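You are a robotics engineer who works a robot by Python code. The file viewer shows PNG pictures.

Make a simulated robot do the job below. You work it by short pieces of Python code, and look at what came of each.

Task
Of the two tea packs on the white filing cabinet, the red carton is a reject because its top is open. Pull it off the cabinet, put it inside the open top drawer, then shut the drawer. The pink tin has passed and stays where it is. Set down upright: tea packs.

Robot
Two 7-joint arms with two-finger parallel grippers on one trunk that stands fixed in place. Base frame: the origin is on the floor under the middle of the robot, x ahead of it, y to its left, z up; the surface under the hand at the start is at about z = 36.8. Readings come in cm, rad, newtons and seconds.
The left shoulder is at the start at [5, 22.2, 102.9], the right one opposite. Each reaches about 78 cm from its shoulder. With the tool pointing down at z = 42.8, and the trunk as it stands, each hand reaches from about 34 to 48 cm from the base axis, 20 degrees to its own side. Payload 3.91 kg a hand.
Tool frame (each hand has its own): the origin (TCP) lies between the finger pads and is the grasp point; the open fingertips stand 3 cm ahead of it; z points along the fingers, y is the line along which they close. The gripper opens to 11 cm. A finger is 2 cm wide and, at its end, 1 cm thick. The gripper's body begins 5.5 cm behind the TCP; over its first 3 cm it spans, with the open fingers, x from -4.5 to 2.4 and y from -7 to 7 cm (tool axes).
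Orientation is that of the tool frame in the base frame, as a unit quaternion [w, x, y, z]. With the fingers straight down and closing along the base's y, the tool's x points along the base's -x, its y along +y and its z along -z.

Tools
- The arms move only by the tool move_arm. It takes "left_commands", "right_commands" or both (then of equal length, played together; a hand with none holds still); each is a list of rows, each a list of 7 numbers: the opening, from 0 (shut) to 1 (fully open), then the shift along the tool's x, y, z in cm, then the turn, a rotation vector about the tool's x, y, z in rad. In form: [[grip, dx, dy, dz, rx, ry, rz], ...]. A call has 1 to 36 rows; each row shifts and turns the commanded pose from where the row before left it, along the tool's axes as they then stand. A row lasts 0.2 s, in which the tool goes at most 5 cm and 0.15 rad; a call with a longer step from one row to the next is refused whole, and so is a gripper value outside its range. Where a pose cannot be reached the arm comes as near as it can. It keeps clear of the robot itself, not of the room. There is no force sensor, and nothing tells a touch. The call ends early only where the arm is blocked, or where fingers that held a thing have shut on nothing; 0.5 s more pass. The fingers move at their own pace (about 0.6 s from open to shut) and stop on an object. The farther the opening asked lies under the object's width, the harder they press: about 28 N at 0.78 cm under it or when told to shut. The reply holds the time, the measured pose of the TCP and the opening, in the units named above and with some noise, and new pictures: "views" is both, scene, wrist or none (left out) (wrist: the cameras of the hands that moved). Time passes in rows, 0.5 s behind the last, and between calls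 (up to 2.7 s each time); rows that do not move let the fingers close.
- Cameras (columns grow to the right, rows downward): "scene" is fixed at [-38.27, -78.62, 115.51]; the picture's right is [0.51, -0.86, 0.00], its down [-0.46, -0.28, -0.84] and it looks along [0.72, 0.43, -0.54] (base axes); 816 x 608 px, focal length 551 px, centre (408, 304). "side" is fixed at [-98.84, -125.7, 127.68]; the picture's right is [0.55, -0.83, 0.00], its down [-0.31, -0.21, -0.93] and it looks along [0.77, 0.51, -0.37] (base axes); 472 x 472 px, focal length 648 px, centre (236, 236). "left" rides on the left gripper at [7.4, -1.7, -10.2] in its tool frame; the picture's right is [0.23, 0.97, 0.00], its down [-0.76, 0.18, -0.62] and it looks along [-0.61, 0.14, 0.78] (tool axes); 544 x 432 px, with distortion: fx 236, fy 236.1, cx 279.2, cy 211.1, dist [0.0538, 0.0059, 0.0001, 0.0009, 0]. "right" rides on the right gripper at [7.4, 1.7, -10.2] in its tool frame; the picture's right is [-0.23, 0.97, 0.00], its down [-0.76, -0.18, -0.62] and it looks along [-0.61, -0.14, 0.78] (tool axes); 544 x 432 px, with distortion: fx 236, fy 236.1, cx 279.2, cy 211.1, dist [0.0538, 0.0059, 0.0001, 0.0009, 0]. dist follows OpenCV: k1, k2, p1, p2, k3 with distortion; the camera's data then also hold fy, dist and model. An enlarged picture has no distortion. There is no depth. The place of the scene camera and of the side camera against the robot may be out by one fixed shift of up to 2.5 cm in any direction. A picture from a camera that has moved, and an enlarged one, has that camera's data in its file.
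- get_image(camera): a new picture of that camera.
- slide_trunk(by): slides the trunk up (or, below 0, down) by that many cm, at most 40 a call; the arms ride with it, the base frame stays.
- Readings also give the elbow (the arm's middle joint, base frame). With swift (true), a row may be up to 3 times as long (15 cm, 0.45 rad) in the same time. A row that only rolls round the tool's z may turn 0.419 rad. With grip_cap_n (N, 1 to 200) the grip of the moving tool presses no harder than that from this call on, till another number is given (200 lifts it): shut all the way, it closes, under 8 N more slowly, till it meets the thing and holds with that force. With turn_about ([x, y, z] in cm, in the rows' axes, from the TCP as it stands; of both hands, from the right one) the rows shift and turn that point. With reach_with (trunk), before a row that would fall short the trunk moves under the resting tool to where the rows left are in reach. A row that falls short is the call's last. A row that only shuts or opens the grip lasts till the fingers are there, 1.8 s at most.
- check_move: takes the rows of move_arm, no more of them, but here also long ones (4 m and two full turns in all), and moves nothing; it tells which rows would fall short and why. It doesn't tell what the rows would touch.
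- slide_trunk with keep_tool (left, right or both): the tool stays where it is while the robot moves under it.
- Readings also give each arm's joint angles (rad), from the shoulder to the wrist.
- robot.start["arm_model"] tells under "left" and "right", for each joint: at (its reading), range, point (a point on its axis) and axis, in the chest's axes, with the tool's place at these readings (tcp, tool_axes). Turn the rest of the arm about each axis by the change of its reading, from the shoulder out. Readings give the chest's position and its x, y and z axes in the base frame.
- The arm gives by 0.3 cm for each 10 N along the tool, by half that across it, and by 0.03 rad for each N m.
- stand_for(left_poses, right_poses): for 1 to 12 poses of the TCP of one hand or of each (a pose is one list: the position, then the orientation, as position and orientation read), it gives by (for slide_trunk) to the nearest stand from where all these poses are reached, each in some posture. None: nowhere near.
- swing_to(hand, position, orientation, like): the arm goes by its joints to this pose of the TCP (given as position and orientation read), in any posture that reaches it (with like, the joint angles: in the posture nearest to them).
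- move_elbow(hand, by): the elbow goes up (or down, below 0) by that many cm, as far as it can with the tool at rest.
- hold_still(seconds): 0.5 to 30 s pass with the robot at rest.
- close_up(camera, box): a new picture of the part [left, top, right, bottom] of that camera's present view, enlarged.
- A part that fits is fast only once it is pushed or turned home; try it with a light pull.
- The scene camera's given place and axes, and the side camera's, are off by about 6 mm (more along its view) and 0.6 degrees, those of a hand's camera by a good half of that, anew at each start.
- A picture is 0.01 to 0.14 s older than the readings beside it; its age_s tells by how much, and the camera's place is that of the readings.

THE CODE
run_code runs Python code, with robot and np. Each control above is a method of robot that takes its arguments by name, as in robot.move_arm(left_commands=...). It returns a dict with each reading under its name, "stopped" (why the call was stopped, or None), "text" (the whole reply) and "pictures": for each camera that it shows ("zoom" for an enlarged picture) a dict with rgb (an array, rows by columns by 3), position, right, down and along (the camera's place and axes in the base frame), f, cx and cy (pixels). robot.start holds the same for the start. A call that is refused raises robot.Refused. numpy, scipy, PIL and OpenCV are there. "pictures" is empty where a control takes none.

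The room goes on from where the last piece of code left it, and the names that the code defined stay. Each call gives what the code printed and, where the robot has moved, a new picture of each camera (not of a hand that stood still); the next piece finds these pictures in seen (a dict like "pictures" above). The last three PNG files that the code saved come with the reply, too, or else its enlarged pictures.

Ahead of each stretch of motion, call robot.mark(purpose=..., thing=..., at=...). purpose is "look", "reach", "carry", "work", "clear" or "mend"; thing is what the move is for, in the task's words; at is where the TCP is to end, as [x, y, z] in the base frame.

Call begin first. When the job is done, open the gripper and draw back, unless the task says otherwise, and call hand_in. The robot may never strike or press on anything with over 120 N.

Request:
begin()

```text
The code runs in /workdir/runs/start0.
time: 0.0
left_position: [46.56, -1.51, 99.21]
left_orientation: [0.0, 0.0, 1.0, 0.001]
left_gripper_width: 11.01
left_joint angles: [1.827, 0.105, -1.417, 1.227, -1.386, 1.822, -1.976]
left_elbow: [33.82, 23.48, 110.81]
right_position: [32.37, -46.78, 87.44]
right_orientation: [0.0, -0.001, 1.0, 0.0]
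right_gripper_width: 11.0
right_joint angles: [-0.222, 1.349, 0.513, 1.916, 1.456, -1.909, 0.244]
right_elbow: [5.53, -51.59, 97.03]
trunk travel left (down, up): [-27.1, 21.2]
chest position: [0.07, 0.09, 102.86]
chest axes: [[1.0, 0.0, 0.0], [0.0, 1.0, 0.0], [0.0, 0.0, 1.0]]
at 0 s; pictures: scene, right, left, side
```

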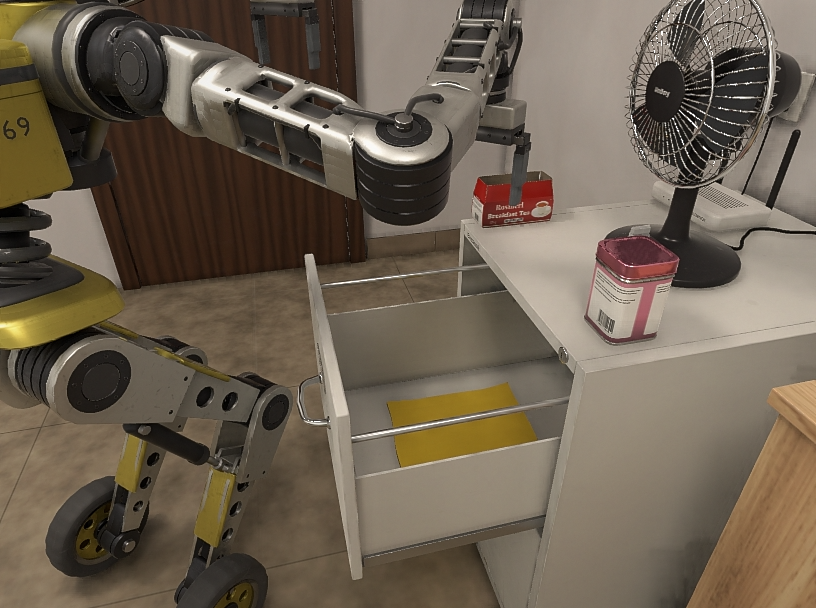

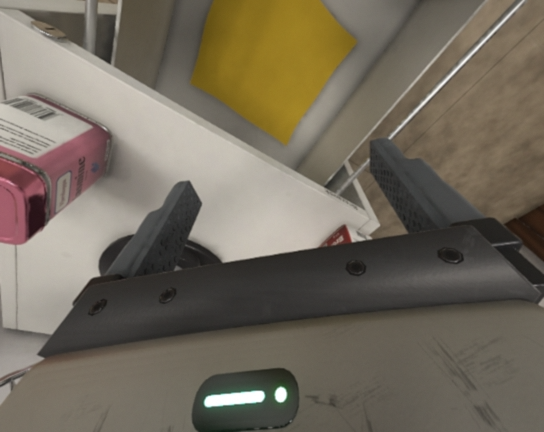

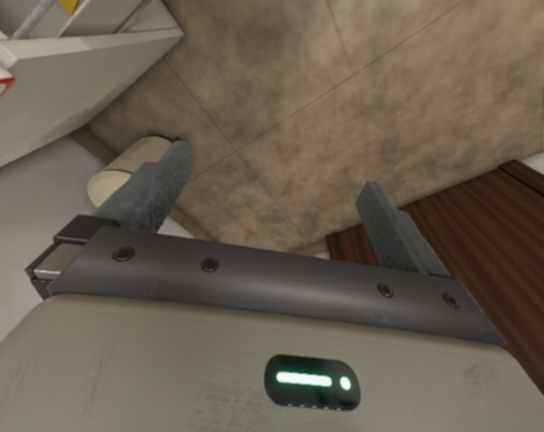

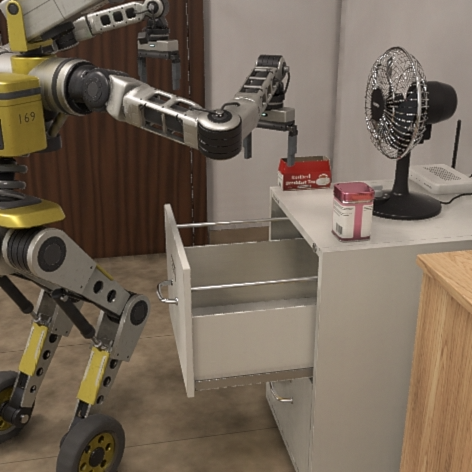

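```python
import json
from PIL import Image
print(robot.start.keys())
print(robot.start['arm_model'])
for k,p in robot.start['pictures'].items():
    print(k,{a:b for a,b in p.items() if a!='rgb'})
    Image.fromarray(p['rgb']).save(f's0_{k}.png')
z1=robot.close_up(camera='scene',box=[440,140,600,260])
z2=robot.close_up(camera='side',box=[255,120,355,220])
z3=robot.close_up(camera='scene',box=[280,220,620,600])
for i,z in enumerate([z1,z2,z3]):
    print({a:b for a,b in z['pictures']['zoom'].items() if a!='rgb'}, z['pictures']['zoom']['rgb'].shape)
    Image.fromarray(z['pictures']['zoom']['rgb']).save(f'z{i}.png')
```

```text
dict_keys(['stopped', 'text', 'time', 'left_position', 'left_orientation', 'left_gripper_width', 'left_joint angles', 'left_elbow', 'right_position', 'right_orientation', 'right_gripper_width', 'right_joint angles', 'right_elbow', 'trunk travel left (down, up)', 'chest position', 'chest axes', 'pictures', 'arm_model'])
{'left': {'at': [1.82666, 0.10437, -1.41773, 1.22662, -1.38579, 1.8216, -1.97641], 'range': [[-1.15192, 2.96706], [-0.40143, 2.56563], [-2.56563, 2.56563], [0.03491, 2.51327], [-2.86234, 2.86234], [-2.00713, 2.00713], [-3.00197, 3.00197]], 'point': [[5.0, 15.78, 0.0], [5.0, 22.22, 0.0], [13.59, 23.15, 2.25], [33.76, 23.36, 7.84], [39.05, 16.02, 10.48], [46.53, -1.42, 15.34], [46.53, -1.42, 9.84]], 'axis': [[0.0, -1.0, 0.0], [-0.253, 0.0, 0.9675], [-0.9622, -0.1042, -0.2516], [0.2654, -0.1517, -0.9521], [-0.3822, 0.8901, -0.2483], [0.9189, 0.3945, 0.0001], [-0.0001, 0.0, 1.0]], 'slides': [False, False, False, False, False, False, False], 'tcp': [46.54, -1.42, -3.66], 'tool_axes': [[-1.0, 0.0, -0.0001], [0.0, 1.0, 0.0], [0.0001, 0.0, -1.0]]}, 'right': {'at': [-0.22096, 1.34844, 0.51313, 1.91655, 1.45508, -1.90991, 0.244], 'range': [[-1.15192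, 2.96706], [-0.40143, 2.56563], [-2.56563, 2.56563], [0.03491, 2.51327], [-2.86234, 2.86234], [-2.00713, 2.00713], [-3.00197, 3.00197]], 'point': [[5.0, -15.78, 0.0], [5.0, -22.22, 0.0], [4.57, -30.93, -1.92], [5.47, -51.47, -5.85], [14.46, -51.27, -3.0], [32.37, -46.79, 3.52], [32.38, -46.79, -1.98]], 'axis': [[0.0, -1.0, 0.0], [-0.9757, 0.0, 0.2191], [-0.0483, -0.9754, -0.2152], [-0.2928, -0.1921, 0.9367], [0.9148, 0.2287, 0.3329], [0.2426, -0.9701, 0.0001], [0.0002, 0.0, -1.0]], 'slides': [False, False, False, False, False, False, False], 'tcp': [32.38, -46.79, -15.48], 'tool_axes': [[-1.0, -0.001, -0.0002], [-0.001, 1.0, 0.0], [0.0002, 0.0, -1.0]]}}
scene {'position': array([-38.27, -78.62, 115.51]), 'right': array([ 0.5125, -0.8587,  0.    ]), 'down': array([-0.4623, -0.2759, -0.8427]), 'along': array([ 0.7236,  0.4319, -0.5384]), 'f': 551.0, 'cx': 408.0, 'cy': 304.0, 'age_s': 0.053}
right {'position': array([ 24.89, -45.06,  97.53]), 'right': array([ 0.2265,  0.974 , -0.0018]), 'down': array([ 0.7619, -0.176 ,  0.6233]), 'along': array([ 0.6068, -0.1425, -0.7819]), 'f': 236.0, 'cx': 279.2, 'cy': 211.1, 'fy': 236.1, 'dist': array([0.0538, 0.0059, 0.0001, 0.0009, 0.    ]), 'model': 'radial', 'age_s': 0.036}
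left {'position': array([ 39.23,  -3.2 , 109.39]), 'right': array([-2.274e-01,  9.737e-01, -9.000e-04]), 'down': array([0.7621, 0.1786, 0.6224]), 'along': array([ 0.6062,  0.1409, -0.7827]), 'f': 236.0, 'cx': 279.2, 'cy': 211.1, 'fy': 236.1, 'dist': array([0.0538, 0.0059, 0.0001, 0.0009, 0.    ]), 'model': 'radial', 'age_s': 0.028}
side {'position': array([ -98.84, -125.7 ,  127.68]), 'right': array([ 0.5543, -0.8323,  0.    ]), 'down': array([-0.3111, -0.2072, -0.9275]), 'along': array([ 0.772 ,  0.5141, -0.3738]), 'f': 648.4, 'cx': 236.0, 'cy': 236.0, 'age_s': 0.047}
{'position': array([-38.27, -78.62, 115.51]), 'right': array([ 0.5125, -0.8587,  0.    ]), 'down': array([-0.4623, -0.2759, -0.8427]), 'along': array([ 0.7236,  0.4319, -0.5384]), 'f': 2791.7, 'cx': -159.5, 'cy': 830.9, 'age_s': 0.053} (608, 816, 3)
{'position': array([ -98.84, -125.7 ,  127.68]), 'right': array([ 0.5543, -0.8323,  0.    ]), 'down': array([-0.3111, -0.2072, -0.9275]), 'along': array([ 0.772 ,  0.5141, -0.3738]), 'f': 3060.5, 'cx': -89.7, 'cy': 547.5, 'age_s': 0.047} (472, 472, 3)
{'position': array([-38.27, -78.62, 115.51]), 'right': array([ 0.5125, -0.8587,  0.    ]), 'down': array([-0.4623, -0.2759, -0.8427]), 'along': array([ 0.7236,  0.4319, -0.5384]), 'f': 881.6, 'cx': 340.8, 'cy': 134.4, 'age_s': 0.053} (608, 816, 3)
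at 0 s; pictures: z0.png, z1.png, z2.png
```

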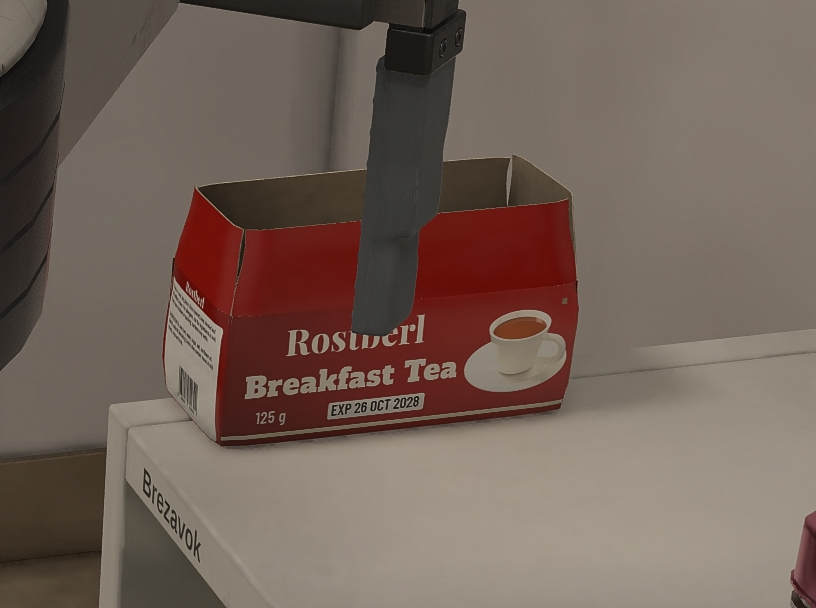

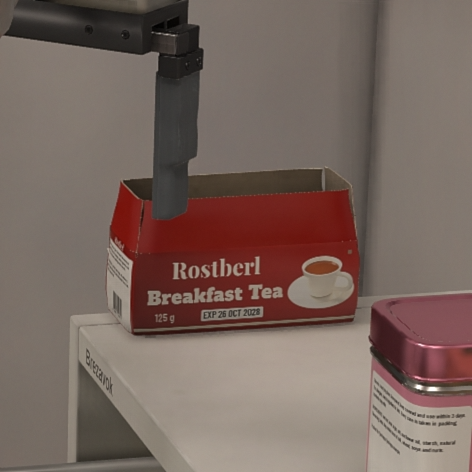

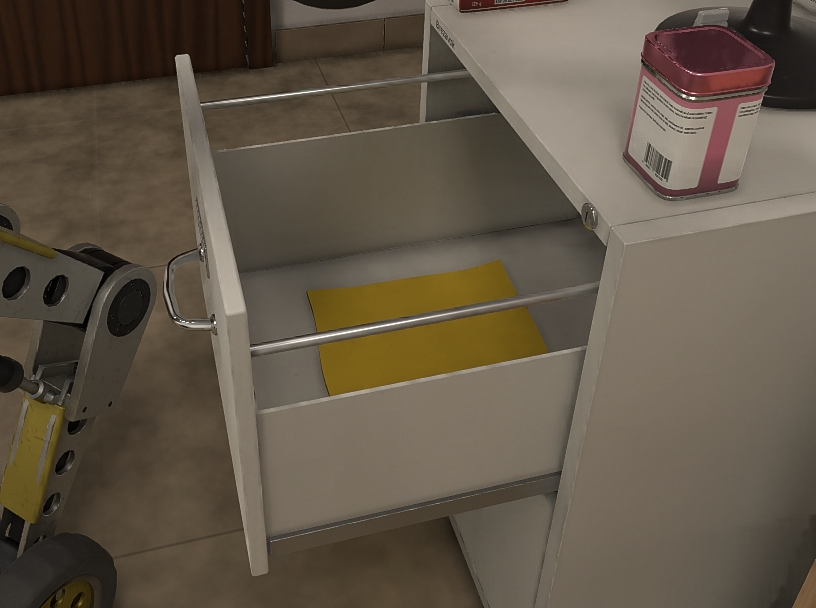

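```python
import cv2
S0=robot.start['pictures']
Z={'sc_c':z1['pictures']['zoom'],'si_c':z2['pictures']['zoom'],'sc_d':z3['pictures']['zoom']}
def ray(p,u,v):
    if 'dist' in p and p.get('dist') is not None:
        K=np.array([[p['f'],0,p['cx']],[0,p.get('fy',p['f']),p['cy']],[0,0,1]])
        x,y=cv2.undistortPoints(np.array([[[u,v]]],float),K,np.array(p['dist'],float))[0,0]
    else:
        x=(u-p['cx'])/p['f'];y=(v-p['cy'])/p['f']
    d=np.array(p['along'])+x*np.array(p['right'])+y*np.array(p['down'])
    return np.array(p['position'],float),d/np.linalg.norm(d)
def tri(obs):
    A=np.zeros((3,3));b=np.zeros(3);R=[]
    for p,u,v in obs:
        o,d=ray(p,u,v);M=np.eye(3)-np.outer(d,d);A+=M;b+=M@o;R.append((o,M))
    X=np.linalg.solve(A,b)
    return X.round(2),[round(float(np.linalg.norm(M@(X-o))),2) for o,M in R]
def onz(p,u,v,z):
    o,d=ray(p,u,v);return (o+d*(z-o[2])/d[2]).round(2)
def proj(p,X):
    X=np.atleast_2d(np.array(X,float))-np.array(p['position'])
    c=np.stack([X@np.array(p['right']),X@np.array(p['down']),X@np.array(p['along'])],1)
    x=c[:,0]/c[:,2];y=c[:,1]/c[:,2]
    if p.get('dist') is not None:
        k1,k2,p1,p2,k3=p['dist'];r2=x*x+y*y;g=1+k1*r2+k2*r2*r2+k3*r2**3
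        x,y=x*g+2*p1*x*y+p2*(r2+2*x*x),y*g+p1*(r2+2*y*y)+2*p2*x*y
    return np.stack([p['cx']+p['f']*x,p['cy']+p.get('fy',p['f'])*y],1)
def zoom(name,cam,box):
    z=robot.close_up(camera=cam,box=box)['pictures']['zoom'];Z[name]=z
    Image.fromarray(z['rgb']).save(name+'.png');return z
zoom('si_d','side',[145,170,385,410])
zoom('r_a','right',[0,0,544,300])
zoom('l_a','left',[0,0,220,180])
```

```text
at 0 s; pictures: si_d.png, r_a.png, l_a.png
```

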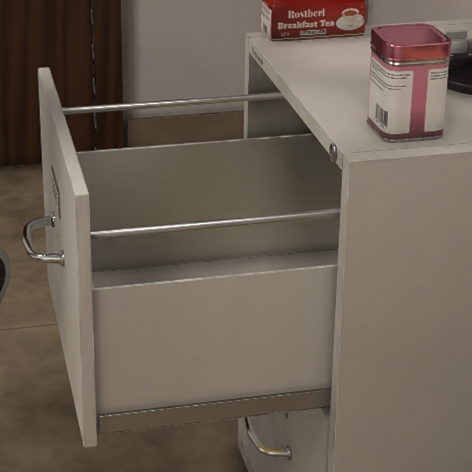

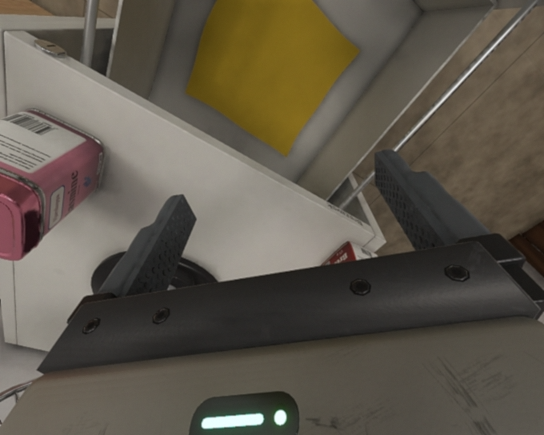

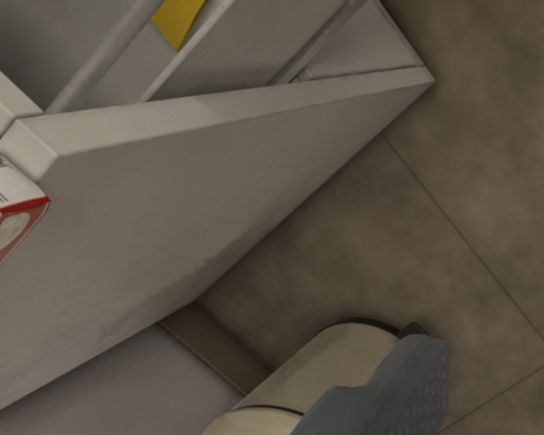

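```python
print('far corner',tri([(Z['sc_c'],109,405),(Z['si_c'],71,316),(Z['r_a'],385,240),(Z['l_a'],57,155)]))
print('far corner fixed',tri([(Z['sc_c'],109,405),(Z['si_c'],71,316)]))
print('far corner hands',tri([(Z['r_a'],385,240),(Z['l_a'],57,155)]))
print('near corner',tri([(Z['sc_d'],625,243),(Z['si_d'],350,162)]))
print('lock',tri([(Z['sc_d'],589,215),(Z['si_d'],333,152),(Z['r_a'],50,48)]))
print('cloth far back',tri([(Z['sc_d'],500,260),(Z['r_a'],286,157)]))
print('cloth far front',tri([(Z['sc_d'],307,290),(Z['r_a'],360,50)]))
for n,a,b in [('bot NL',(219,446),(132,334)),('bot NR',(561,408),(355,321)),('top NL',(243,230),(143,201)),('top FL',(196,187),(121,180)),('top FR',(513,155),(325,167)),('top NR',(570,198),(350,189)),('fold NL',(232,316),(137,254)),('fold NR',(577,283),(358,240)),('fold FL',(174,259),(110,228))]:
    print(n,tri([(Z['sc_c'],*a),(Z['si_c'],*b)]))
for n,a,b in [('front top far outer',(175,56),(38,68)),('front top near outer',(226,315),(76,196)),('front top near inner',(246,312),(89,195)),('front bot near',(251,575),(83,447)),('handle near base',(213,323),(62,258)),('handle far base',(202,253),(53,221)),('rail near',(252,350),(92,234)),('rail far',(202,105),(63,111))]:
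    print(n,tri([(Z['sc_d'],*a),(Z['si_d'],*b)]))
# finger of right hand as calibration
print(proj(Z['sc_c'],[[32.37,-46.78-5.5,84.44],[32.37,-46.78-6.5,84.44],[31.37,-46.78-6.5,84.44],[33.37,-46.78-6.5,84.44]]))
print(proj(Z['si_c'],[[32.37,-46.78-5.5,84.44],[32.37,-46.78-6.5,84.44],[31.37,-46.78-6.5,84.44],[33.37,-46.78-6.5,84.44]]))
```

```text
far corner (array([ 52.29, -36.04,  71.08]), [0.58, 0.95, 0.96, 0.64])
far corner fixed (array([ 50.2 , -37.7 ,  72.67]), [0.17, 0.17])
far corner hands (array([ 52.17, -35.77,  70.18]), [0.23, 0.23])
near corner (array([ 17.49, -70.54,  72.52]), [0.06, 0.06])
lock (array([ 22.17, -65.96,  70.45]), [0.58, 0.57, 0.86])
cloth far back (array([ 50.86, -49.81,  36.86]), [0.61, 0.61])
cloth far front (array([ 32.29, -31.01,  37.5 ]), [0.37, 0.37])
bot NL (array([ 47.96, -43.15,  73.15]), [0.14, 0.14])
bot NR (array([ 57.97, -52.47,  72.92]), [0.11, 0.11])
top NL (array([ 49.96, -42.54,  80.49]), [0.1, 0.1])
top FL (array([ 52.95, -39.35,  80.57]), [0.11, 0.11])
top FR (array([ 61.81, -48.2 ,  80.71]), [0.09, 0.09])
top NR (array([ 58.44, -51.5 ,  80.66]), [0.06, 0.06])
fold NL (array([ 49.1 , -42.74,  77.61]), [0.09, 0.09])
fold NR (array([ 58.03, -52.35,  77.79]), [0.11, 0.11])
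fold FL (array([ 53.42, -38.45,  77.45]), [0.07, 0.07])
front top far outer (array([ 25.38, -20.01,  71.39]), [0.18, 0.18])
front top near outer (array([ -2.44, -47.96,  70.39]), [0.3, 0.3])
front top near inner (array([ -1.44, -48.97,  70.37]), [0.27, 0.27])
front bot near (array([ -2.93, -48.28,  38.77]), [0.21, 0.21])
handle near base (array([  7.99, -37.16,  55.28]), [0.26, 0.26])
handle far base (array([ 15.58, -29.72,  55.17]), [0.18, 0.18])
rail near (array([ -0.2 , -48.26,  65.01]), [0.27, 0.27])
rail far (array([ 26.51, -22.65,  65.45]), [0.56, 0.56])
[[319.2310333  346.65223657]
 [352.2819039  353.7737108 ]
 [338.69789967 365.88371128]
 [365.61866264 341.88412714]]
[[139.48359486 233.4299288 ]
 [156.71228317 236.48557045]
 [146.92641683 241.11157926]
 [166.40095831 231.90550619]]
at 0 s; pictures: none, as the robot has not moved
```

```python
zoom('sc_lf','scene',[240,0,340,80])
zoom('si_lf','side',[120,20,200,100])
zoom('sc_fan','scene',[560,0,816,380])
```

```text
at 0 s; pictures: sc_lf.png, si_lf.png, sc_fan.png
```

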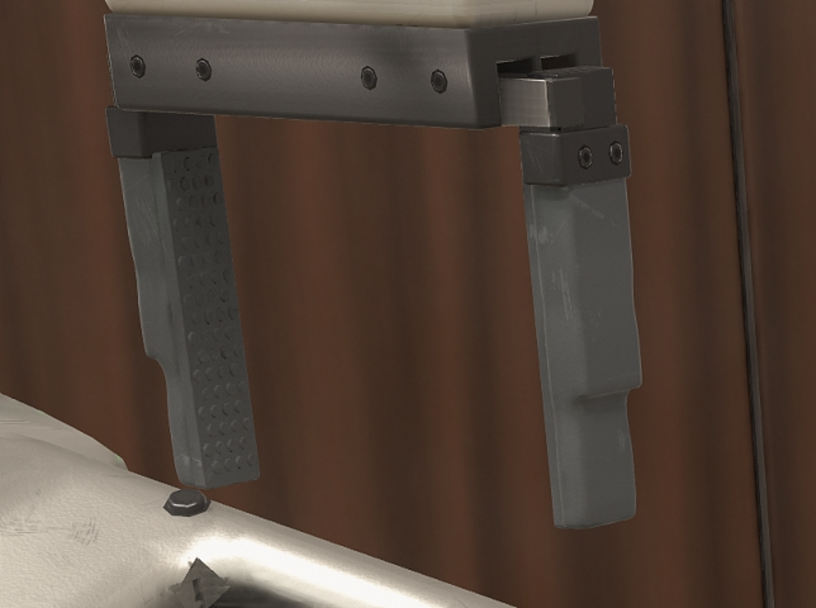

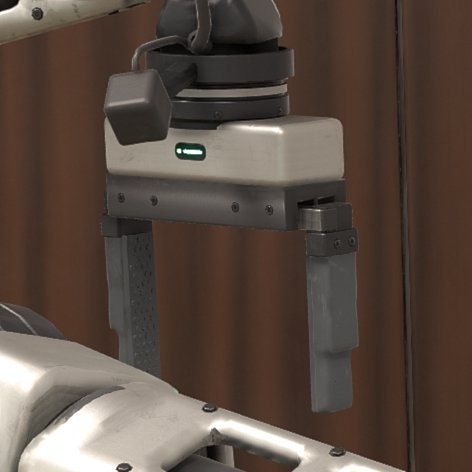

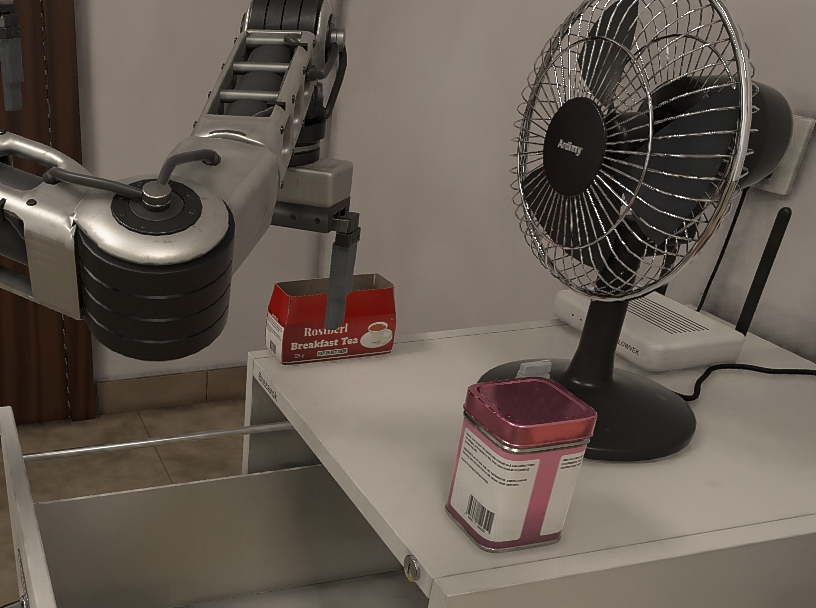

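```python
zoom('r_b','right',[290,140,420,260])
zoom('r_c','right',[0,0,150,120])
zoom('sc_nc','scene',[530,310,650,420])
```

```text
at 0 s; pictures: r_b.png, r_c.png, sc_nc.png
```

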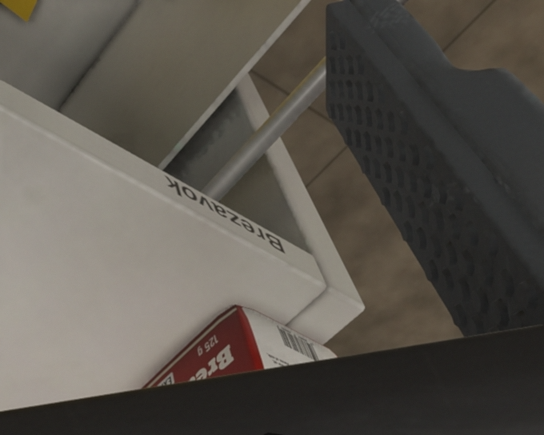

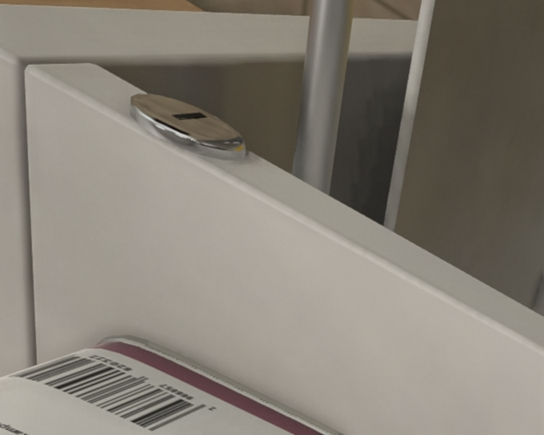

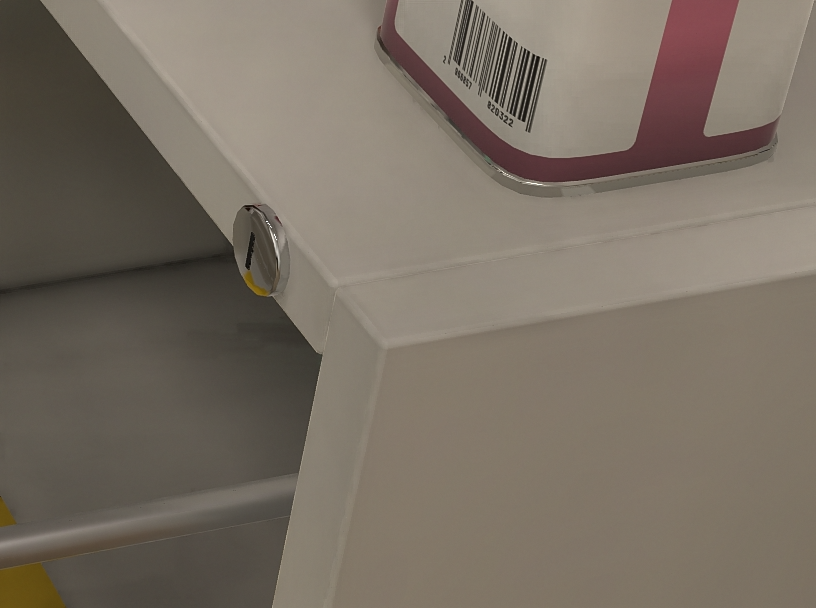

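```python
from scipy.optimize import least_squares
from scipy.spatial.transform import Rotation as Rot
def camof(n): return {'sc':'scene','si':'side','r':'right','l':'left'}[n.split('_')[0]]
OBS={
 'farc':[('sc_c',109,405),('si_c',71,316),('r_b',363,308),('l_a',57,155)],
 'farseam':[('sc_c',128,428),('si_c',80,326),('r_b',326,286),('l_a',16,119)],
 'nearc':[('sc_nc',386,347),('si_d',350,162)],
 'nearseam':[('sc_nc',335,288),('r_c',24,65)],
 'lock':[('sc_nc',250,250),('si_d',332,152),('r_c',189,116)],
 'clothFB':[('sc_d',500,260),('r_a',286,157),('l_a',179,51)],
 'clothFF':[('sc_d',307,290),('r_a',360,50)],
 'botNL':[('sc_c',219,446),('si_c',132,334),('r_b',239,305)],
 'botNR':[('sc_c',561,408),('si_c',355,321)],
 'topNL':[('sc_c',243,230),('si_c',143,201)],
 'topFL':[('sc_c',196,187),('si_c',121,180)],
 'topFR':[('sc_c',513,155),('si_c',325,167)],
 'topNR':[('sc_c',570,198),('si_c',350,189)],
 'foldNL':[('sc_c',232,316),('si_c',137,254)],
 'foldNR':[('sc_c',577,283),('si_c',358,240)],
 'foldFL':[('sc_c',174,259),('si_c',110,228)],
 'botFL':[('sc_c',166,390),('si_c',108,307),('l_a',50,198)],
 'dFO':[('sc_d',175,56),('si_d',38,68)],
 'dNO':[('sc_d',226,315),('si_d',76,196)],
 'dNI':[('sc_d',246,312),('si_d',89,195)],
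 'dNB':[('sc_d',251,575),('si_d',83,447)],
 'hN':[('sc_d',213,323),('si_d',62,258)],
 'hF':[('sc_d',202,253),('si_d',53,221)],
 'railN':[('sc_d',252,350),('si_d',92,234)],
 'rf':[('sc_c',385,333),('si_c',173,218)],
 'lf':[('sc_lf',601,524),('si_lf',336,410)],
 'lf2':[('sc_lf',231,485)],
}
KNOWN={'rf':[32.37,-53.28,84.44],'lf':[46.56,-8.01,96.21],'lf2':[46.56,3.99,96.21]}
cams=['scene','side','right','left']
def corr(p,cam,C):
    sh,ps=C; t,r=ps[cam]
    q=dict(p);R=Rot.from_rotvec(r).as_matrix()
    B=np.stack([p['right'],p['down'],p['along']],1)  # corrections in camera axes
    B2=B@R
    q['right'],q['down'],q['along']=B2.T
    q['position']=np.array(p['position'])+B@t+(sh if cam in('scene','side') else 0)
    return q
def BA(OBS,KNOWN,extra):
    names=list(OBS)
    X0=[np.array(KNOWN[n]) if n in KNOWN else tri([(Z[c],u,v) for c,u,v in OBS[n]])[0] for n in names]
    def unpack(x):
        return (x[:3],{c:(x[3+6*i:6+6*i],x[6+6*i:9+6*i]) for i,c in enumerate(cams)}),{n:x[27+3*i:30+3*i] for i,n in enumerate(names)}
    def res(x):
        C,P=unpack(x);r=list(C[0]/1.5)
        for c in cams:
            k=1 if c in('scene','side') else .55
            r+=list(C[1][c][0]/(np.array([.4,.4,.7])*k))+list(C[1][c][1]/(0.007*k))
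        cc={}
        for n in names:
            for c,u,v in OBS[n]:
                if c not in cc: cc[c]=corr(Z[c],camof(c),C)
                f0=S0[camof(c)]['f'];s=max(1.2,0.5*Z[c]['f']/f0)
                r+=list((proj(cc[c],P[n])[0]-[u,v])/s)
            if n in KNOWN: r+=list((P[n]-KNOWN[n])/0.2)
        return np.array(r+extra(P))
    s=least_squares(res,np.concatenate([np.zeros(27)]+X0),loss='soft_l1')
    return (*unpack(s.x),s)
def extra(P):
    z=P['farc'][2]
    e=[(P[n][2]-z)/.08 for n in['farseam','nearc','nearseam','botNL','botNR','botFL']]
    e+=[(P['clothFB'][2]-36.8)/.4,(P['clothFF'][2]-36.8)/.4,(P['dFO'][2]-P['dNO'][2])/.1,(P['dNI'][2]-P['dNO'][2])/.1,(P['hN'][2]-P['hF'][2])/.1]
    e+=list((P['dNO'][:2]-P['dNB'][:2])/.1)
    v=P['farc']-P['nearc'];v/=np.linalg.norm(v);u=np.array([v[1],-v[0],0])
    e+=[(P[n]-P['dNO'])@u/.15 for n in['dFO','hN','hF']]+[(P[n]-P['farc'])@u/.1 for n in['farseam','nearseam']]
    return e
C,P,s=BA(OBS,KNOWN,extra)
np.set_printoptions(precision=3,suppress=True)
print(s.cost,C)
V=P['farc']-P['nearc'];V[2]=0;V/=np.linalg.norm(V);U=np.array([V[1],-V[0],0]);print('yaw',np.degrees(np.arctan2(V[1],V[0])))
for n in P: print(n,P[n].round(2),'uv',round(P[n]@U,2),round(P[n]@V,2))
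```

```text
8.95720633822929 (array([ 0.101,  0.608, -0.653]), {'scene': (array([0.265, 0.077, 1.635]), array([ 0.002, -0.003,  0.   ])), 'side': (array([-0.335, -0.09 , -0.544]), array([-0.004,  0.001, -0.001])), 'right': (array([0.011, 0.276, 0.188]), array([-0.003,  0.   ,  0.001])), 'left': (array([-0.068, -0.022, -0.195]), array([ 0.   , -0.002, -0.001]))})
yaw 45.09711604107963
farc [ 52.17 -35.87  70.75] uv 62.27 11.42
farseam [ 50.7  -37.37  70.73] uv 62.29 9.32
nearc [ 18.91 -69.25  70.76] uv 62.27 -35.7
nearseam [ 20.44 -67.69  70.75] uv 62.26 -33.51
lock [ 22.07 -65.33  69.81] uv 61.75 -30.69
clothFB [ 51.02 -49.29  36.82] uv 70.94 1.1
clothFF [ 32.78 -30.54  37.  ] uv 44.78 1.51
botNL [ 50.88 -40.93  70.76] uv 64.93 6.92
botNR [ 60.63 -50.63  70.76] uv 78.69 6.94
topNL [ 51.51 -41.    78.83] uv 65.43 7.33
topFL [ 54.54 -37.77  78.9 ] uv 65.29 11.74
topFR [ 63.84 -46.55  78.9 ] uv 78.08 12.1
topNR [ 60.42 -49.9   78.88] uv 78.02 7.31
foldNL [ 50.89 -41.08  75.83] uv 65.05 6.83
foldNR [ 60.2  -50.68  75.89] uv 78.41 6.6
foldFL [ 55.34 -36.71  75.64] uv 65.11 13.06
botFL [ 54.66 -37.08  70.76] uv 64.89 12.32
dFO [ 29.21 -16.01  68.19] uv 31.99 9.28
dNO [ -0.74 -45.96  68.18] uv 31.92 -33.08
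dNI [  0.3  -47.03  68.17] uv 33.41 -33.1
dNB [ -0.76 -45.95  35.25] uv 31.9 -33.08
hN [ 10.53 -34.47  52.12] uv 31.79 -16.98
hF [ 18.21 -26.89  52.12] uv 31.88 -6.19
railN [  1.72 -46.16  62.53] uv 33.8 -31.48
rf [ 32.38 -53.33  84.34] uv 60.58 -14.92
lf [46.48 -7.91 96.23] uv 38.5 27.21
lf2 [46.52  4.02 96.16] uv 30.11 35.69
at 0 s; pictures: none, as the robot has not moved
```

```python
CS={c:corr(S0[c],c,C) for c in cams}
CZ={n:corr(Z[n],camof(n),C) for n in Z}
def uvz(X): X=np.array(X,float);return np.array([X@U,X@V,X[2]]).round(2)
def W(u,v,z): return U*u+V*v+np.array([0,0,z])
for n,a,b in [('fanhub',(664,92),(377,103)),('fan neck',(676,236),(400,195)),('tin top',(637,250),(353,187)),('knee R',(277,410),(136,315)),('cage bottom',(690,187),(398,158))]:
    X,e=tri([(CS['scene'],*a),(CS['side'],*b)]);print(n,X,e,uvz(X))
X,e=tri([(CZ['sc_d'],171,312),(CZ['si_d'],30,252)]);print('handle bar near',uvz(X),e)
X,e=tri([(CZ['sc_d'],170,265),(CZ['si_d'],27,228)]);print('handle bar far',uvz(X),e)
for n,px in [('cloth',(186,91)),('cloth',(216,0)),('floor corner FF',(424,10))]:
    print(n,uvz(onz(CZ['r_a'],*px,36.8)))
def quat(R): q=Rot.from_matrix(R).as_quat();return [q[3],*q[:3]]
def Rq(q): return Rot.from_quat([*q[1:],q[0]]).as_matrix()
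def Rtool(tilt=0,yaw=0):
    # fingers down, closing along V; tilt>0 leans the fingers toward +U
    R=np.stack([-U,V,[0,0,-1]],1)
    return Rot.from_rotvec([0,0,yaw]).as_matrix()@Rot.from_rotvec(-V*tilt).as_matrix()@R
print(Rtool(0.3)[:,2]@U)
def rel(p0,R0,p1,R1,g): return [g,*(R0.T@(p1-p0)),*Rot.from_matrix(R0.T@R1).as_rotvec()]
p0=np.array(robot.start['right_position']);R0=Rq(robot.start['right_orientation'])
def chain(p,R,poses):
    rows=[]
    for p1,R1,g in poses:
        rows.append([float(a) for a in rel(p,R,p1,R1,g)]);p,R=p1,R1
    return rows
Rg=Rtool()
ps=[(W(70,9.7,86),Rg,1),(W(71.7,9.7,74.6),Rg,1),(W(71.7,9.7,79),Rg,1),(W(51,-8,79),Rg,1),(W(51,-10,60),Rg,1),(W(51,-10,41),Rg,1)]
print(robot.check_move(right_commands=chain(p0,R0,ps))['text'])
print(robot.stand_for(right_poses=[[*map(float,p),*map(float,quat(R))] for p,R,g in ps])['text'])
```

```text
fanhub [ 49.43 -66.76  97.93] [0.17, 0.17] [ 82.14 -12.39  97.93]
fan neck [ 55.38 -72.81  74.67] [0.37, 0.37] [ 90.62 -12.48  74.67]
tin top [ 30.19 -70.33  82.8 ] [0.03, 0.03] [ 71.03 -28.5   82.8 ]
knee R [ 18.56 -13.51  38.01] [0.39, 0.39] [22.68  3.53 38.01]
cage bottom [ 49.5  -73.22  85.41] [0.08, 0.08] [ 86.75 -16.92  85.41]
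handle bar near [ 27.95 -14.54  52.18] [0.08, 0.08]
handle bar far [28.34 -6.79 51.69] [0.02, 0.02]
cloth [ 69.81 -25.24  36.8 ]
cloth [ 52.83 -25.51  36.8 ]
floor corner FF [34.15  7.24 36.8 ]
0.2955202066613396
right hand would fall short: row 2, 3, 5, 6 (row 2: joint 1, 2 at its end (1 is at the shoulder); short by 10.6 cm and 0.0 rad; another posture of the arm reaches the last pose; with reach_with the robot looks for a place from which the rows are in reach)
by: None
at 0 s; pictures: scene, side
```

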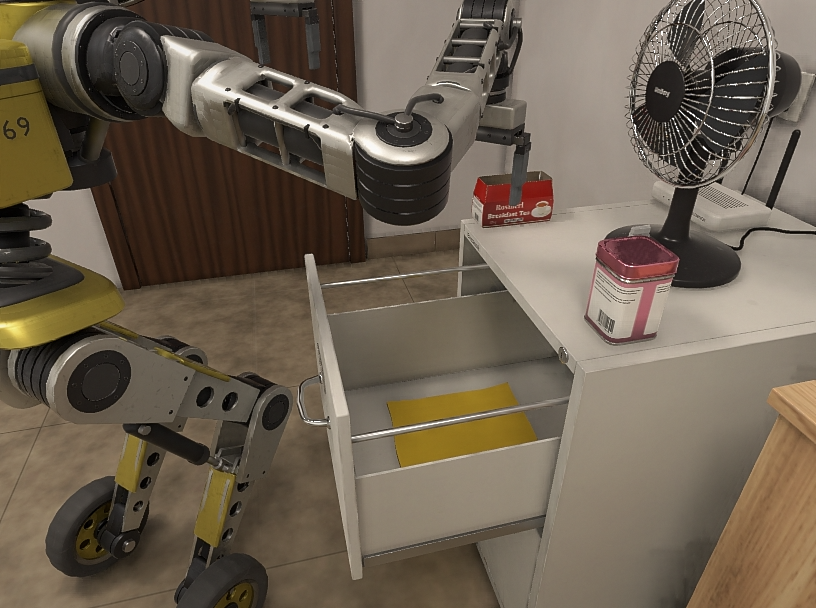

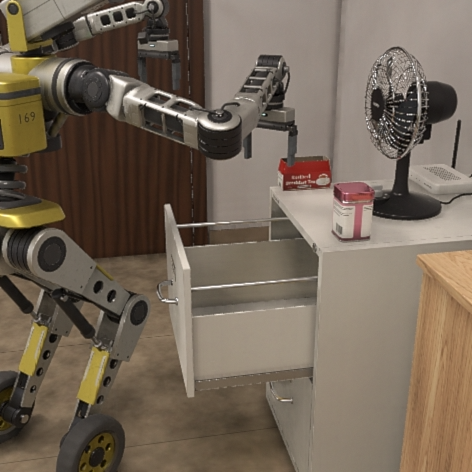

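```python
AM=robot.start['arm_model']
def fk(q,hand='right',chest=np.array([0.07,0.09,102.86])):
    m=AM[hand];R=np.eye(3);t=np.zeros(3);pts=[];axs=[]
    for i in range(7):
        a=np.array(m['axis'][i]);a=a/np.linalg.norm(a);p=np.array(m['point'][i])
        pts.append(R@p+t+chest);axs.append(R@a)
        Ri=Rot.from_rotvec(a*(q[i]-m['at'][i])).as_matrix()
        t=t+R@(p-Ri@p);R=R@Ri
    return R@np.array(m['tcp'])+t+chest,R@np.array(m['tool_axes']).T,np.array(pts),np.array(axs)
q0=np.array(robot.start['right_joint angles'])
print(fk(q0)[0],fk(q0)[2][3])
LO,HI=np.array(AM['right']['range']).T
def ik(p,R,qs,dz=0,hand='right',w=0.01):
    ch=np.array([0.07,0.09,102.86+dz])
    def r(q):
        a,B,_,_=fk(q,hand,ch);return np.concatenate([a-p,30*Rot.from_matrix(R.T@B).as_rotvec(),w*(q-qs)])
    s=least_squares(r,np.clip(qs,LO+1e-3,HI-1e-3),bounds=(LO,HI),max_nfev=60)
    return s.x,np.linalg.norm(s.fun[:6])
rng=np.random.default_rng(0)
def sols(p,R,dz=0,n=25,hand='right'):
    out=[]
    for i in range(n):
        q,e=ik(p,R,rng.uniform(LO,HI),dz,hand)
        if e<0.05: out.append(q)
    out.sort(key=lambda q:(q[5]>0,q[1]>1.57,q[2]))
    for q in out: print('  ',q.round(2),'elbow',uvz(fk(q,hand,np.array([0.07,0.09,102.86+dz]))[2][3]))
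    return out
for t in (0,0.25):
    print('grasp',t);sols(W(71.5,9.7,74.6),Rtool(t))
    print('place',t);sols(W(53,-10,40.8),Rtool(t))
```

```text
[ 32.45  -46.696  87.359] [  5.538 -51.383  97.025]
grasp 0
   [ 1.6   0.59 -2.32  0.56  2.23 -1.23  0.62] elbow [ 48.19  -5.04 102.15]
   [ 1.52  0.64 -1.99  0.56  1.94 -1.3   0.66] elbow [ 48.34  -6.02 100.67]
   [ 1.2   0.59 -0.82  0.56  0.96 -1.57  0.63] elbow [47.27 -5.96 94.79]
   [ 1.18  0.58 -0.73  0.56  0.88 -1.59  0.62] elbow [47.09 -5.71 94.38]
   [ 1.16  0.57 -0.67  0.56  0.83 -1.6   0.61] elbow [46.96 -5.5  94.1 ]
   [ 1.15  0.55 -0.6   0.56  0.76 -1.61  0.59] elbow [46.8  -5.25 93.8 ]
   [ 1.12  0.49 -0.34  0.56  0.52 -1.65  0.54] elbow [46.21 -4.21 92.9 ]
   [ 1.1   0.43 -0.09  0.56  0.28 -1.68  0.47] elbow [45.57 -2.94 92.31]
   [ 1.33  0.12  1.33  0.56 -1.21 -1.5   0.13] elbow [43.27  4.24 96.19]
   [ 1.52  0.13  2.    0.56 -1.91 -1.31  0.12] elbow [ 43.97   4.38 100.48]
   [ 1.53  0.14  2.05  0.56 -1.96 -1.29  0.13] elbow [ 44.07   4.27 100.8 ]
   [ 1.61  0.2   2.4   0.56 -2.35 -1.2   0.19] elbow [ 44.88   3.11 102.63]
   [ 1.3   0.64 -1.22  0.56 -1.84  1.48 -2.47] elbow [47.89 -6.59 96.76]
   [ 1.26  0.63 -1.1   0.56 -1.94  1.51 -2.48] elbow [47.73 -6.46 96.16]
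   [ 1.2   0.19  0.83  0.56  2.44  1.63 -2.93] elbow [43.59  2.37 93.56]
   [ 1.64  0.24  2.56  0.56  0.61  1.17 -2.91] elbow [ 45.31   2.35 103.24]
place 0
   [ 0.88  0.73 -2.43  0.87  2.39 -0.27  0.56] elbow [ 44.53 -13.68  87.15]
   [ 0.85  0.76 -2.31  0.87  2.2  -0.3   0.66] elbow [ 44.3  -14.69  86.93]
   [ 0.64  0.84 -1.81  0.87  1.7  -0.46  0.82] elbow [ 42.72 -18.15  85.52]
   [ 0.62  0.84 -1.76  0.87  1.66 -0.48  0.83] elbow [ 42.49 -18.47  85.32]
   [ 0.35  0.82 -1.16  0.87  1.29 -0.66  0.79] elbow [ 39.53 -20.93  82.88]
   [ 0.14  0.69 -0.57  0.87  0.94 -0.85  0.66] elbow [ 35.54 -21.48  79.72]
   [ 0.14  0.69 -0.56  0.87  0.94 -0.85  0.66] elbow [ 35.49 -21.47  79.68]
   [ 0.09  0.61 -0.35  0.87  0.8  -0.92  0.59] elbow [ 33.85 -20.96  78.43]
   [ 0.11  0.27  0.43  0.87  0.22 -1.09  0.22] elbow [ 28.77 -14.85  74.74]
   [ 0.77  0.81 -2.1   0.87 -1.19  0.37 -2.38] elbow [ 43.75 -16.28  86.41]
   [ 0.45  0.84 -1.4   0.87 -1.72  0.59 -2.32] elbow [ 40.82 -20.13  83.92]
   [ 0.35  0.82 -1.15  0.87 -1.86  0.66 -2.35] elbow [ 39.47 -20.94  82.82]
   [ 0.17  0.73 -0.69  0.87 -2.12  0.81 -2.45] elbow [ 36.45 -21.56  80.42]
   [0.68 0.02 1.9  0.87 2.24 0.87 2.63] elbow [33.77 -0.95 79.32]
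   [0.92 0.21 2.57 0.87 1.69 0.57 2.44] elbow [39.92 -1.61 84.12]
   [0.92 0.21 2.57 0.87 1.69 0.57 2.44] elbow [39.92 -1.61 84.12]
grasp 0.25
   [ 1.44  0.84 -1.7   1.    1.4  -1.19  1.02] elbow [ 48.89 -11.9   99.81]
   [ 1.02  0.74 -0.81  1.    0.85 -1.48  0.88] elbow [ 46.98 -11.27  91.98]
   [ 0.95  0.68 -0.63  1.    0.71 -1.54  0.82] elbow [ 46.25 -10.41  90.37]
   [ 0.92  0.64 -0.51  1.    0.62 -1.57  0.78] elbow [45.72 -9.7  89.38]
   [ 0.91  0.63 -0.48  1.    0.6  -1.58  0.77] elbow [45.58 -9.5  89.15]
   [ 0.88  0.57 -0.33  1.    0.47 -1.61  0.71] elbow [44.81 -8.33 88.01]
   [ 0.85  0.34  0.11  1.    0.02 -1.67  0.48] elbow [42.13 -3.47 85.82]
   [ 0.87  0.23  0.3   1.   -0.18 -1.66  0.37] elbow [40.98 -0.99 85.75]
   [ 0.88  0.22  0.33  1.   -0.22 -1.66  0.35] elbow [40.79 -0.57 85.79]
   [ 0.91  0.14  0.49  1.   -0.38 -1.63  0.26] elbow [39.96  1.47 86.26]
   [ 0.93  0.11  0.55  1.   -0.45 -1.62  0.23] elbow [39.66  2.25 86.55]
   [ 1.56 -0.11  1.96  1.   -1.76 -0.99 -0.09] elbow [ 39.32   9.92 101.88]
   [ 1.77  0.71 -2.44  1.   -1.23  0.92 -2.15] elbow [ 48.69  -8.7  105.91]
   [ 0.89  0.19  0.39  1.    2.86  1.65 -2.83] elbow [40.47  0.23 85.94]
place 0.25
   [ 0.81  0.82 -2.24  1.06  0.61 -0.3   2.16] elbow [ 44.16 -16.36  87.06]
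   [ 0.2   0.85 -1.05  1.06  0.65 -0.57  1.34] elbow [ 37.77 -23.49  82.46]
   [ 0.07  0.78 -0.77  1.06  0.6  -0.63  1.18] elbow [ 35.45 -24.08  80.89]
   [-0.09  0.5  -0.13  1.06  0.39 -0.79  0.75] elbow [ 28.9  -22.43  76.6 ]
   [ 0.56 -0.14  1.73  1.06 -0.48 -0.73 -0.67] elbow [28.48  0.44 77.43]
   [ 0.65 -0.12  1.92  1.06 -0.54 -0.69 -0.81] elbow [30.44  1.47 78.78]
   [ 0.84 -0.    2.33  1.06 -0.66 -0.55 -1.14] elbow [35.34  1.96 82.07]
   [ 0.79  0.83 -2.19  1.06 -2.51  0.31 -1.03] elbow [ 44.02 -16.74  86.95]
   [ 0.74  0.85 -2.09  1.06 -2.48  0.33 -1.13] elbow [ 43.63 -17.66  86.65]
   [ 0.67  0.87 -1.96  1.06 -2.46  0.36 -1.24] elbow [ 43.11 -18.66  86.25]
   [ 0.67  0.87 -1.95  1.06 -2.45  0.37 -1.25] elbow [ 43.04 -18.78  86.2 ]
   [ 0.54  0.89 -1.7   1.06 -2.44  0.42 -1.43] elbow [ 41.86 -20.45  85.33]
   [ 0.51  0.89 -1.65  1.06 -2.44  0.43 -1.46] elbow [ 41.59 -20.76  85.14]
   [ 0.49  0.89 -1.6   1.06 -2.44  0.44 -1.49] elbow [ 41.35 -21.02  84.96]
   [ 0.38  0.89 -1.4   1.06 -2.45  0.49 -1.61] elbow [ 40.17 -22.09  84.13]
   [ 0.13  0.82 -0.9   1.06 -2.51  0.6  -1.89] elbow [ 36.6  -23.86  81.66]
   [-0.09  0.36  0.12  1.06 -2.86  0.83 -2.58] elbow [ 26.43 -20.17  75.06]
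   [ 0.7  -0.1   2.01  1.06  2.57  0.66  2.27] elbow [31.47  1.79 79.47]
at 0 s; pictures: none, as the robot has not moved
```

```python
for t in (0.15,0.2,0.25,0.3,0.4):
    Rg=Rtool(t)
    ps=[(W(68.5,9.7,86),Rg,1),(W(71.5,9.7,74.6),Rg,1),(W(71.5,9.7,79),Rg,1),(W(51,-2,79),Rg,1),(W(51,-10,60),Rg,1),(W(53,-10,40.6),Rg,1)]
    r=robot.check_move(right_commands=chain(p0,R0,ps));print(t,{k:v for k,v in r.items() if k!='pictures'})
    print(robot.stand_for(right_poses=[[*map(float,p),*map(float,quat(R))] for p,R,g in ps])['text'])
```

```text
0.15 {'stopped': None, 'text': 'right hand would fall short: row 2, 3, 5, 6 (row 2: joint 1, 2 at its end (1 is at the shoulder); short by 5.0 cm and 0.0 rad; another posture of the arm reaches the last pose; with reach_with the robot looks for a place from which the rows are in reach)', 'right hand would fall short': 'row 2, 3, 5, 6 (row 2: joint 1, 2 at its end (1 is at the shoulder); short by 5.0 cm and 0.0 rad; another posture of the arm reaches the last pose; with reach_with the robot looks for a place from which the rows are in reach)'}
by: -10.0
0.2 {'stopped': None, 'text': 'every row is in reach', 'every row is in reach': ''}
by: -10.0
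0.25 {'stopped': None, 'text': 'every row is in reach', 'every row is in reach': ''}
by: -10.0
0.3 {'stopped': None, 'text': 'right hand would fall short: row 2, 5, 6 (row 2: joint 1, 2 at its end (1 is at the shoulder); short by 2.7 cm and 0.0 rad; another posture of the arm reaches the last pose; with reach_with the robot looks for a place from which the rows are in reach)', 'right hand would fall short': 'row 2, 5, 6 (row 2: joint 1, 2 at its end (1 is at the shoulder); short by 2.7 cm and 0.0 rad; another posture of the arm reaches the last pose; with reach_with the robot looks for a place from which the rows are in reach)'}
by: -10.0
0.4 {'stopped': None, 'text': 'right hand would fall short: row 2, 5, 6 (row 2: joint 1, 2 at its end (1 is at the shoulder); short by 1.8 cm and 0.0 rad; another posture of the arm reaches the last pose; with reach_with the robot looks for a place from which the rows are in reach)', 'right hand would fall short': 'row 2, 5, 6 (row 2: joint 1, 2 at its end (1 is at the shoulder); short by 1.8 cm and 0.0 rad; another posture of the arm reaches the last pose; with reach_with the robot looks for a place from which the rows are in reach)'}
by: -10.0
at 0 s; pictures: scene, side
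```

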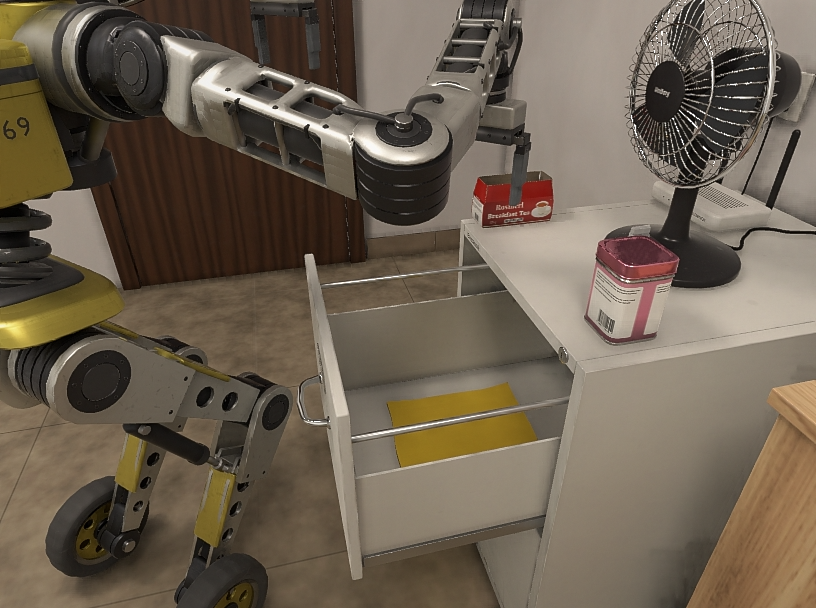

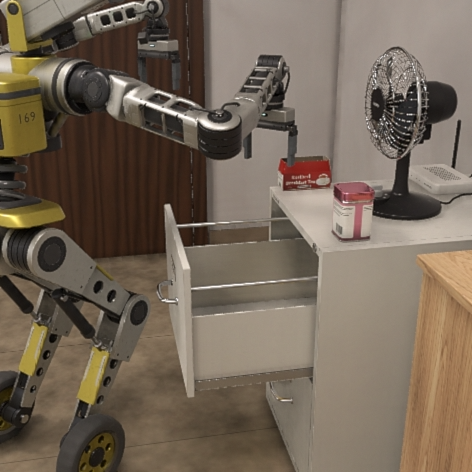

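```python
Rg=Rtool(0.22)
ppre=W(68.5,9.7,86)
for qs in ([1.2,0.8,-0.9,1.1,1.0,-1.6,0.9],[1.4,0.85,-1.3,1.1,1.2,-1.5,1.0],[1.05,0.7,-0.6,1.1,0.7,-1.7,0.8]):
    q1,e=ik(ppre,Rg,np.array(qs));print(q1.round(2),e)
    for s_ in np.linspace(0,1,9):
        a,B,pts,_=fk(q0+(q1-q0)*s_);print('  ',round(s_,2),uvz(a),'z-axis',uvz(B[:,2]),'wrist',uvz(pts[5]),'elb',uvz(pts[3]))
```

```text
[ 1.27  0.87 -0.99  1.23  1.07 -1.71  1.  ] 4.497450716757089e-05
   0.0 [ 55.95 -10.17  87.36] z-axis [-0.  0. -1.] wrist [ 55.96 -10.18 106.36] elb [ 40.19 -32.49  97.03]
   0.12 [57.61 -9.25 85.45] z-axis [-0.02  0.05 -1.  ] wrist [ 58.02 -10.2  104.42] elb [ 40.67 -31.33  95.15]
   0.25 [59.13 -7.54 83.62] z-axis [-0.04  0.09 -1.  ] wrist [ 59.84  -9.21 102.53] elb [ 41.5  -29.63  93.59]
   0.38 [60.55 -5.12 82.13] z-axis [-0.04  0.11 -0.99] wrist [ 61.4   -7.23 100.99] elb [ 42.61 -27.43  92.5 ]
   0.5 [61.92 -2.16 81.19] z-axis [-0.04  0.12 -0.99] wrist [ 62.65  -4.41 100.04] elb [ 43.91 -24.86  92.04]
   0.62 [63.32  1.07 80.98] z-axis [-0.01  0.11 -0.99] wrist [63.57 -1.   99.86] elb [ 45.29 -22.03  92.31]
   0.75 [64.82  4.3  81.63] z-axis [ 0.04  0.08 -1.  ] wrist [ 64.13   2.7  100.55] elb [ 46.62 -19.1   93.37]
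   0.88 [66.53  7.26 83.26] z-axis [ 0.11  0.05 -0.99] wrist [ 64.38   6.36 102.11] elb [ 47.76 -16.22  95.23]
   1.0 [68.5  9.7 86. ] z-axis [ 0.22 -0.   -0.98] wrist [ 64.35   9.69 104.54] elb [ 48.58 -13.54  97.84]
[ 1.43  0.92 -1.28  1.23  1.24 -1.6   1.05] 1.433596276359031e-06
   0.0 [ 55.95 -10.17  87.36] z-axis [-0.  0. -1.] wrist [ 55.96 -10.18 106.36] elb [ 40.19 -32.49  97.03]
   0.12 [57.29 -8.69 85.18] z-axis [-0.04  0.06 -1.  ] wrist [ 58.01  -9.78 104.14] elb [ 40.82 -31.22  95.3 ]
   0.25 [58.52 -6.43 83.21] z-axis [-0.07  0.1  -0.99] wrist [ 59.76  -8.34 102.07] elb [ 41.8  -29.42  93.94]
   0.38 [59.69 -3.55 81.67] z-axis [-0.08  0.13 -0.99] wrist [ 61.21  -5.96 100.46] elb [ 43.05 -27.17  93.14]
   0.5 [60.87 -0.33 80.76] z-axis [-0.08  0.13 -0.99] wrist [62.31 -2.86 99.54] elb [ 44.46 -24.6   93.05]
   0.62 [62.19  2.91 80.6 ] z-axis [-0.05  0.12 -0.99] wrist [63.1   0.61 99.44] elb [ 45.89 -21.86  93.76]
   0.75 [63.82  5.86 81.32] z-axis [ 0.01  0.09 -1.  ] wrist [ 63.63   4.09 100.24] elb [ 47.21 -19.13  95.32]
   0.88 [65.89  8.21 83.06] z-axis [ 0.1   0.05 -0.99] wrist [ 64.01   7.22 101.94] elb [ 48.25 -16.58  97.68]
   1.0 [68.5  9.7 86. ] z-axis [ 0.22 -0.   -0.98] wrist [ 64.35   9.69 104.54] elb [ 48.88 -14.39 100.78]
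[ 1.08  0.74 -0.58  1.23  0.78 -1.87  0.89] 2.0561900427155738e-05
   0.0 [ 55.95 -10.17  87.36] z-axis [-0.  0. -1.] wrist [ 55.96 -10.18 106.36] elb [ 40.19 -32.49  97.03]
   0.12 [ 58.09 -10.02  85.74] z-axis [ 0.    0.04 -1.  ] wrist [ 58.03 -10.85 104.72] elb [ 40.43 -31.43  94.74]
   0.25 [60.   -9.03 84.05] z-axis [ 0.    0.08 -1.  ] wrist [ 59.91 -10.48 102.99] elb [ 41.03 -29.73  92.69]
   0.38 [61.71 -7.17 82.54] z-axis [ 0.01  0.1  -1.  ] wrist [ 61.58  -9.01 101.46] elb [ 41.93 -27.43  91.08]
   0.5 [63.27 -4.53 81.51] z-axis [ 0.01  0.1  -0.99] wrist [ 62.99  -6.49 100.4 ] elb [ 43.06 -24.63  90.05]
   0.62 [64.71 -1.27 81.17] z-axis [ 0.03  0.1  -0.99] wrist [ 64.05  -3.1  100.07] elb [ 44.32 -21.46  89.74]
   0.75 [66.05  2.36 81.72] z-axis [ 0.07  0.08 -0.99] wrist [ 64.68   0.93 100.62] elb [ 45.57 -18.04  90.22]
   0.88 [67.31  6.11 83.3 ] z-axis [ 0.13  0.04 -0.99] wrist [ 64.8    5.3  102.12] elb [ 46.7  -14.53  91.51]
   1.0 [68.5  9.7 86. ] z-axis [ 0.22 -0.   -0.98] wrist [ 64.35   9.69 104.54] elb [ 47.56 -11.09  93.61]
at 0 s; pictures: none, as the robot has not moved
```

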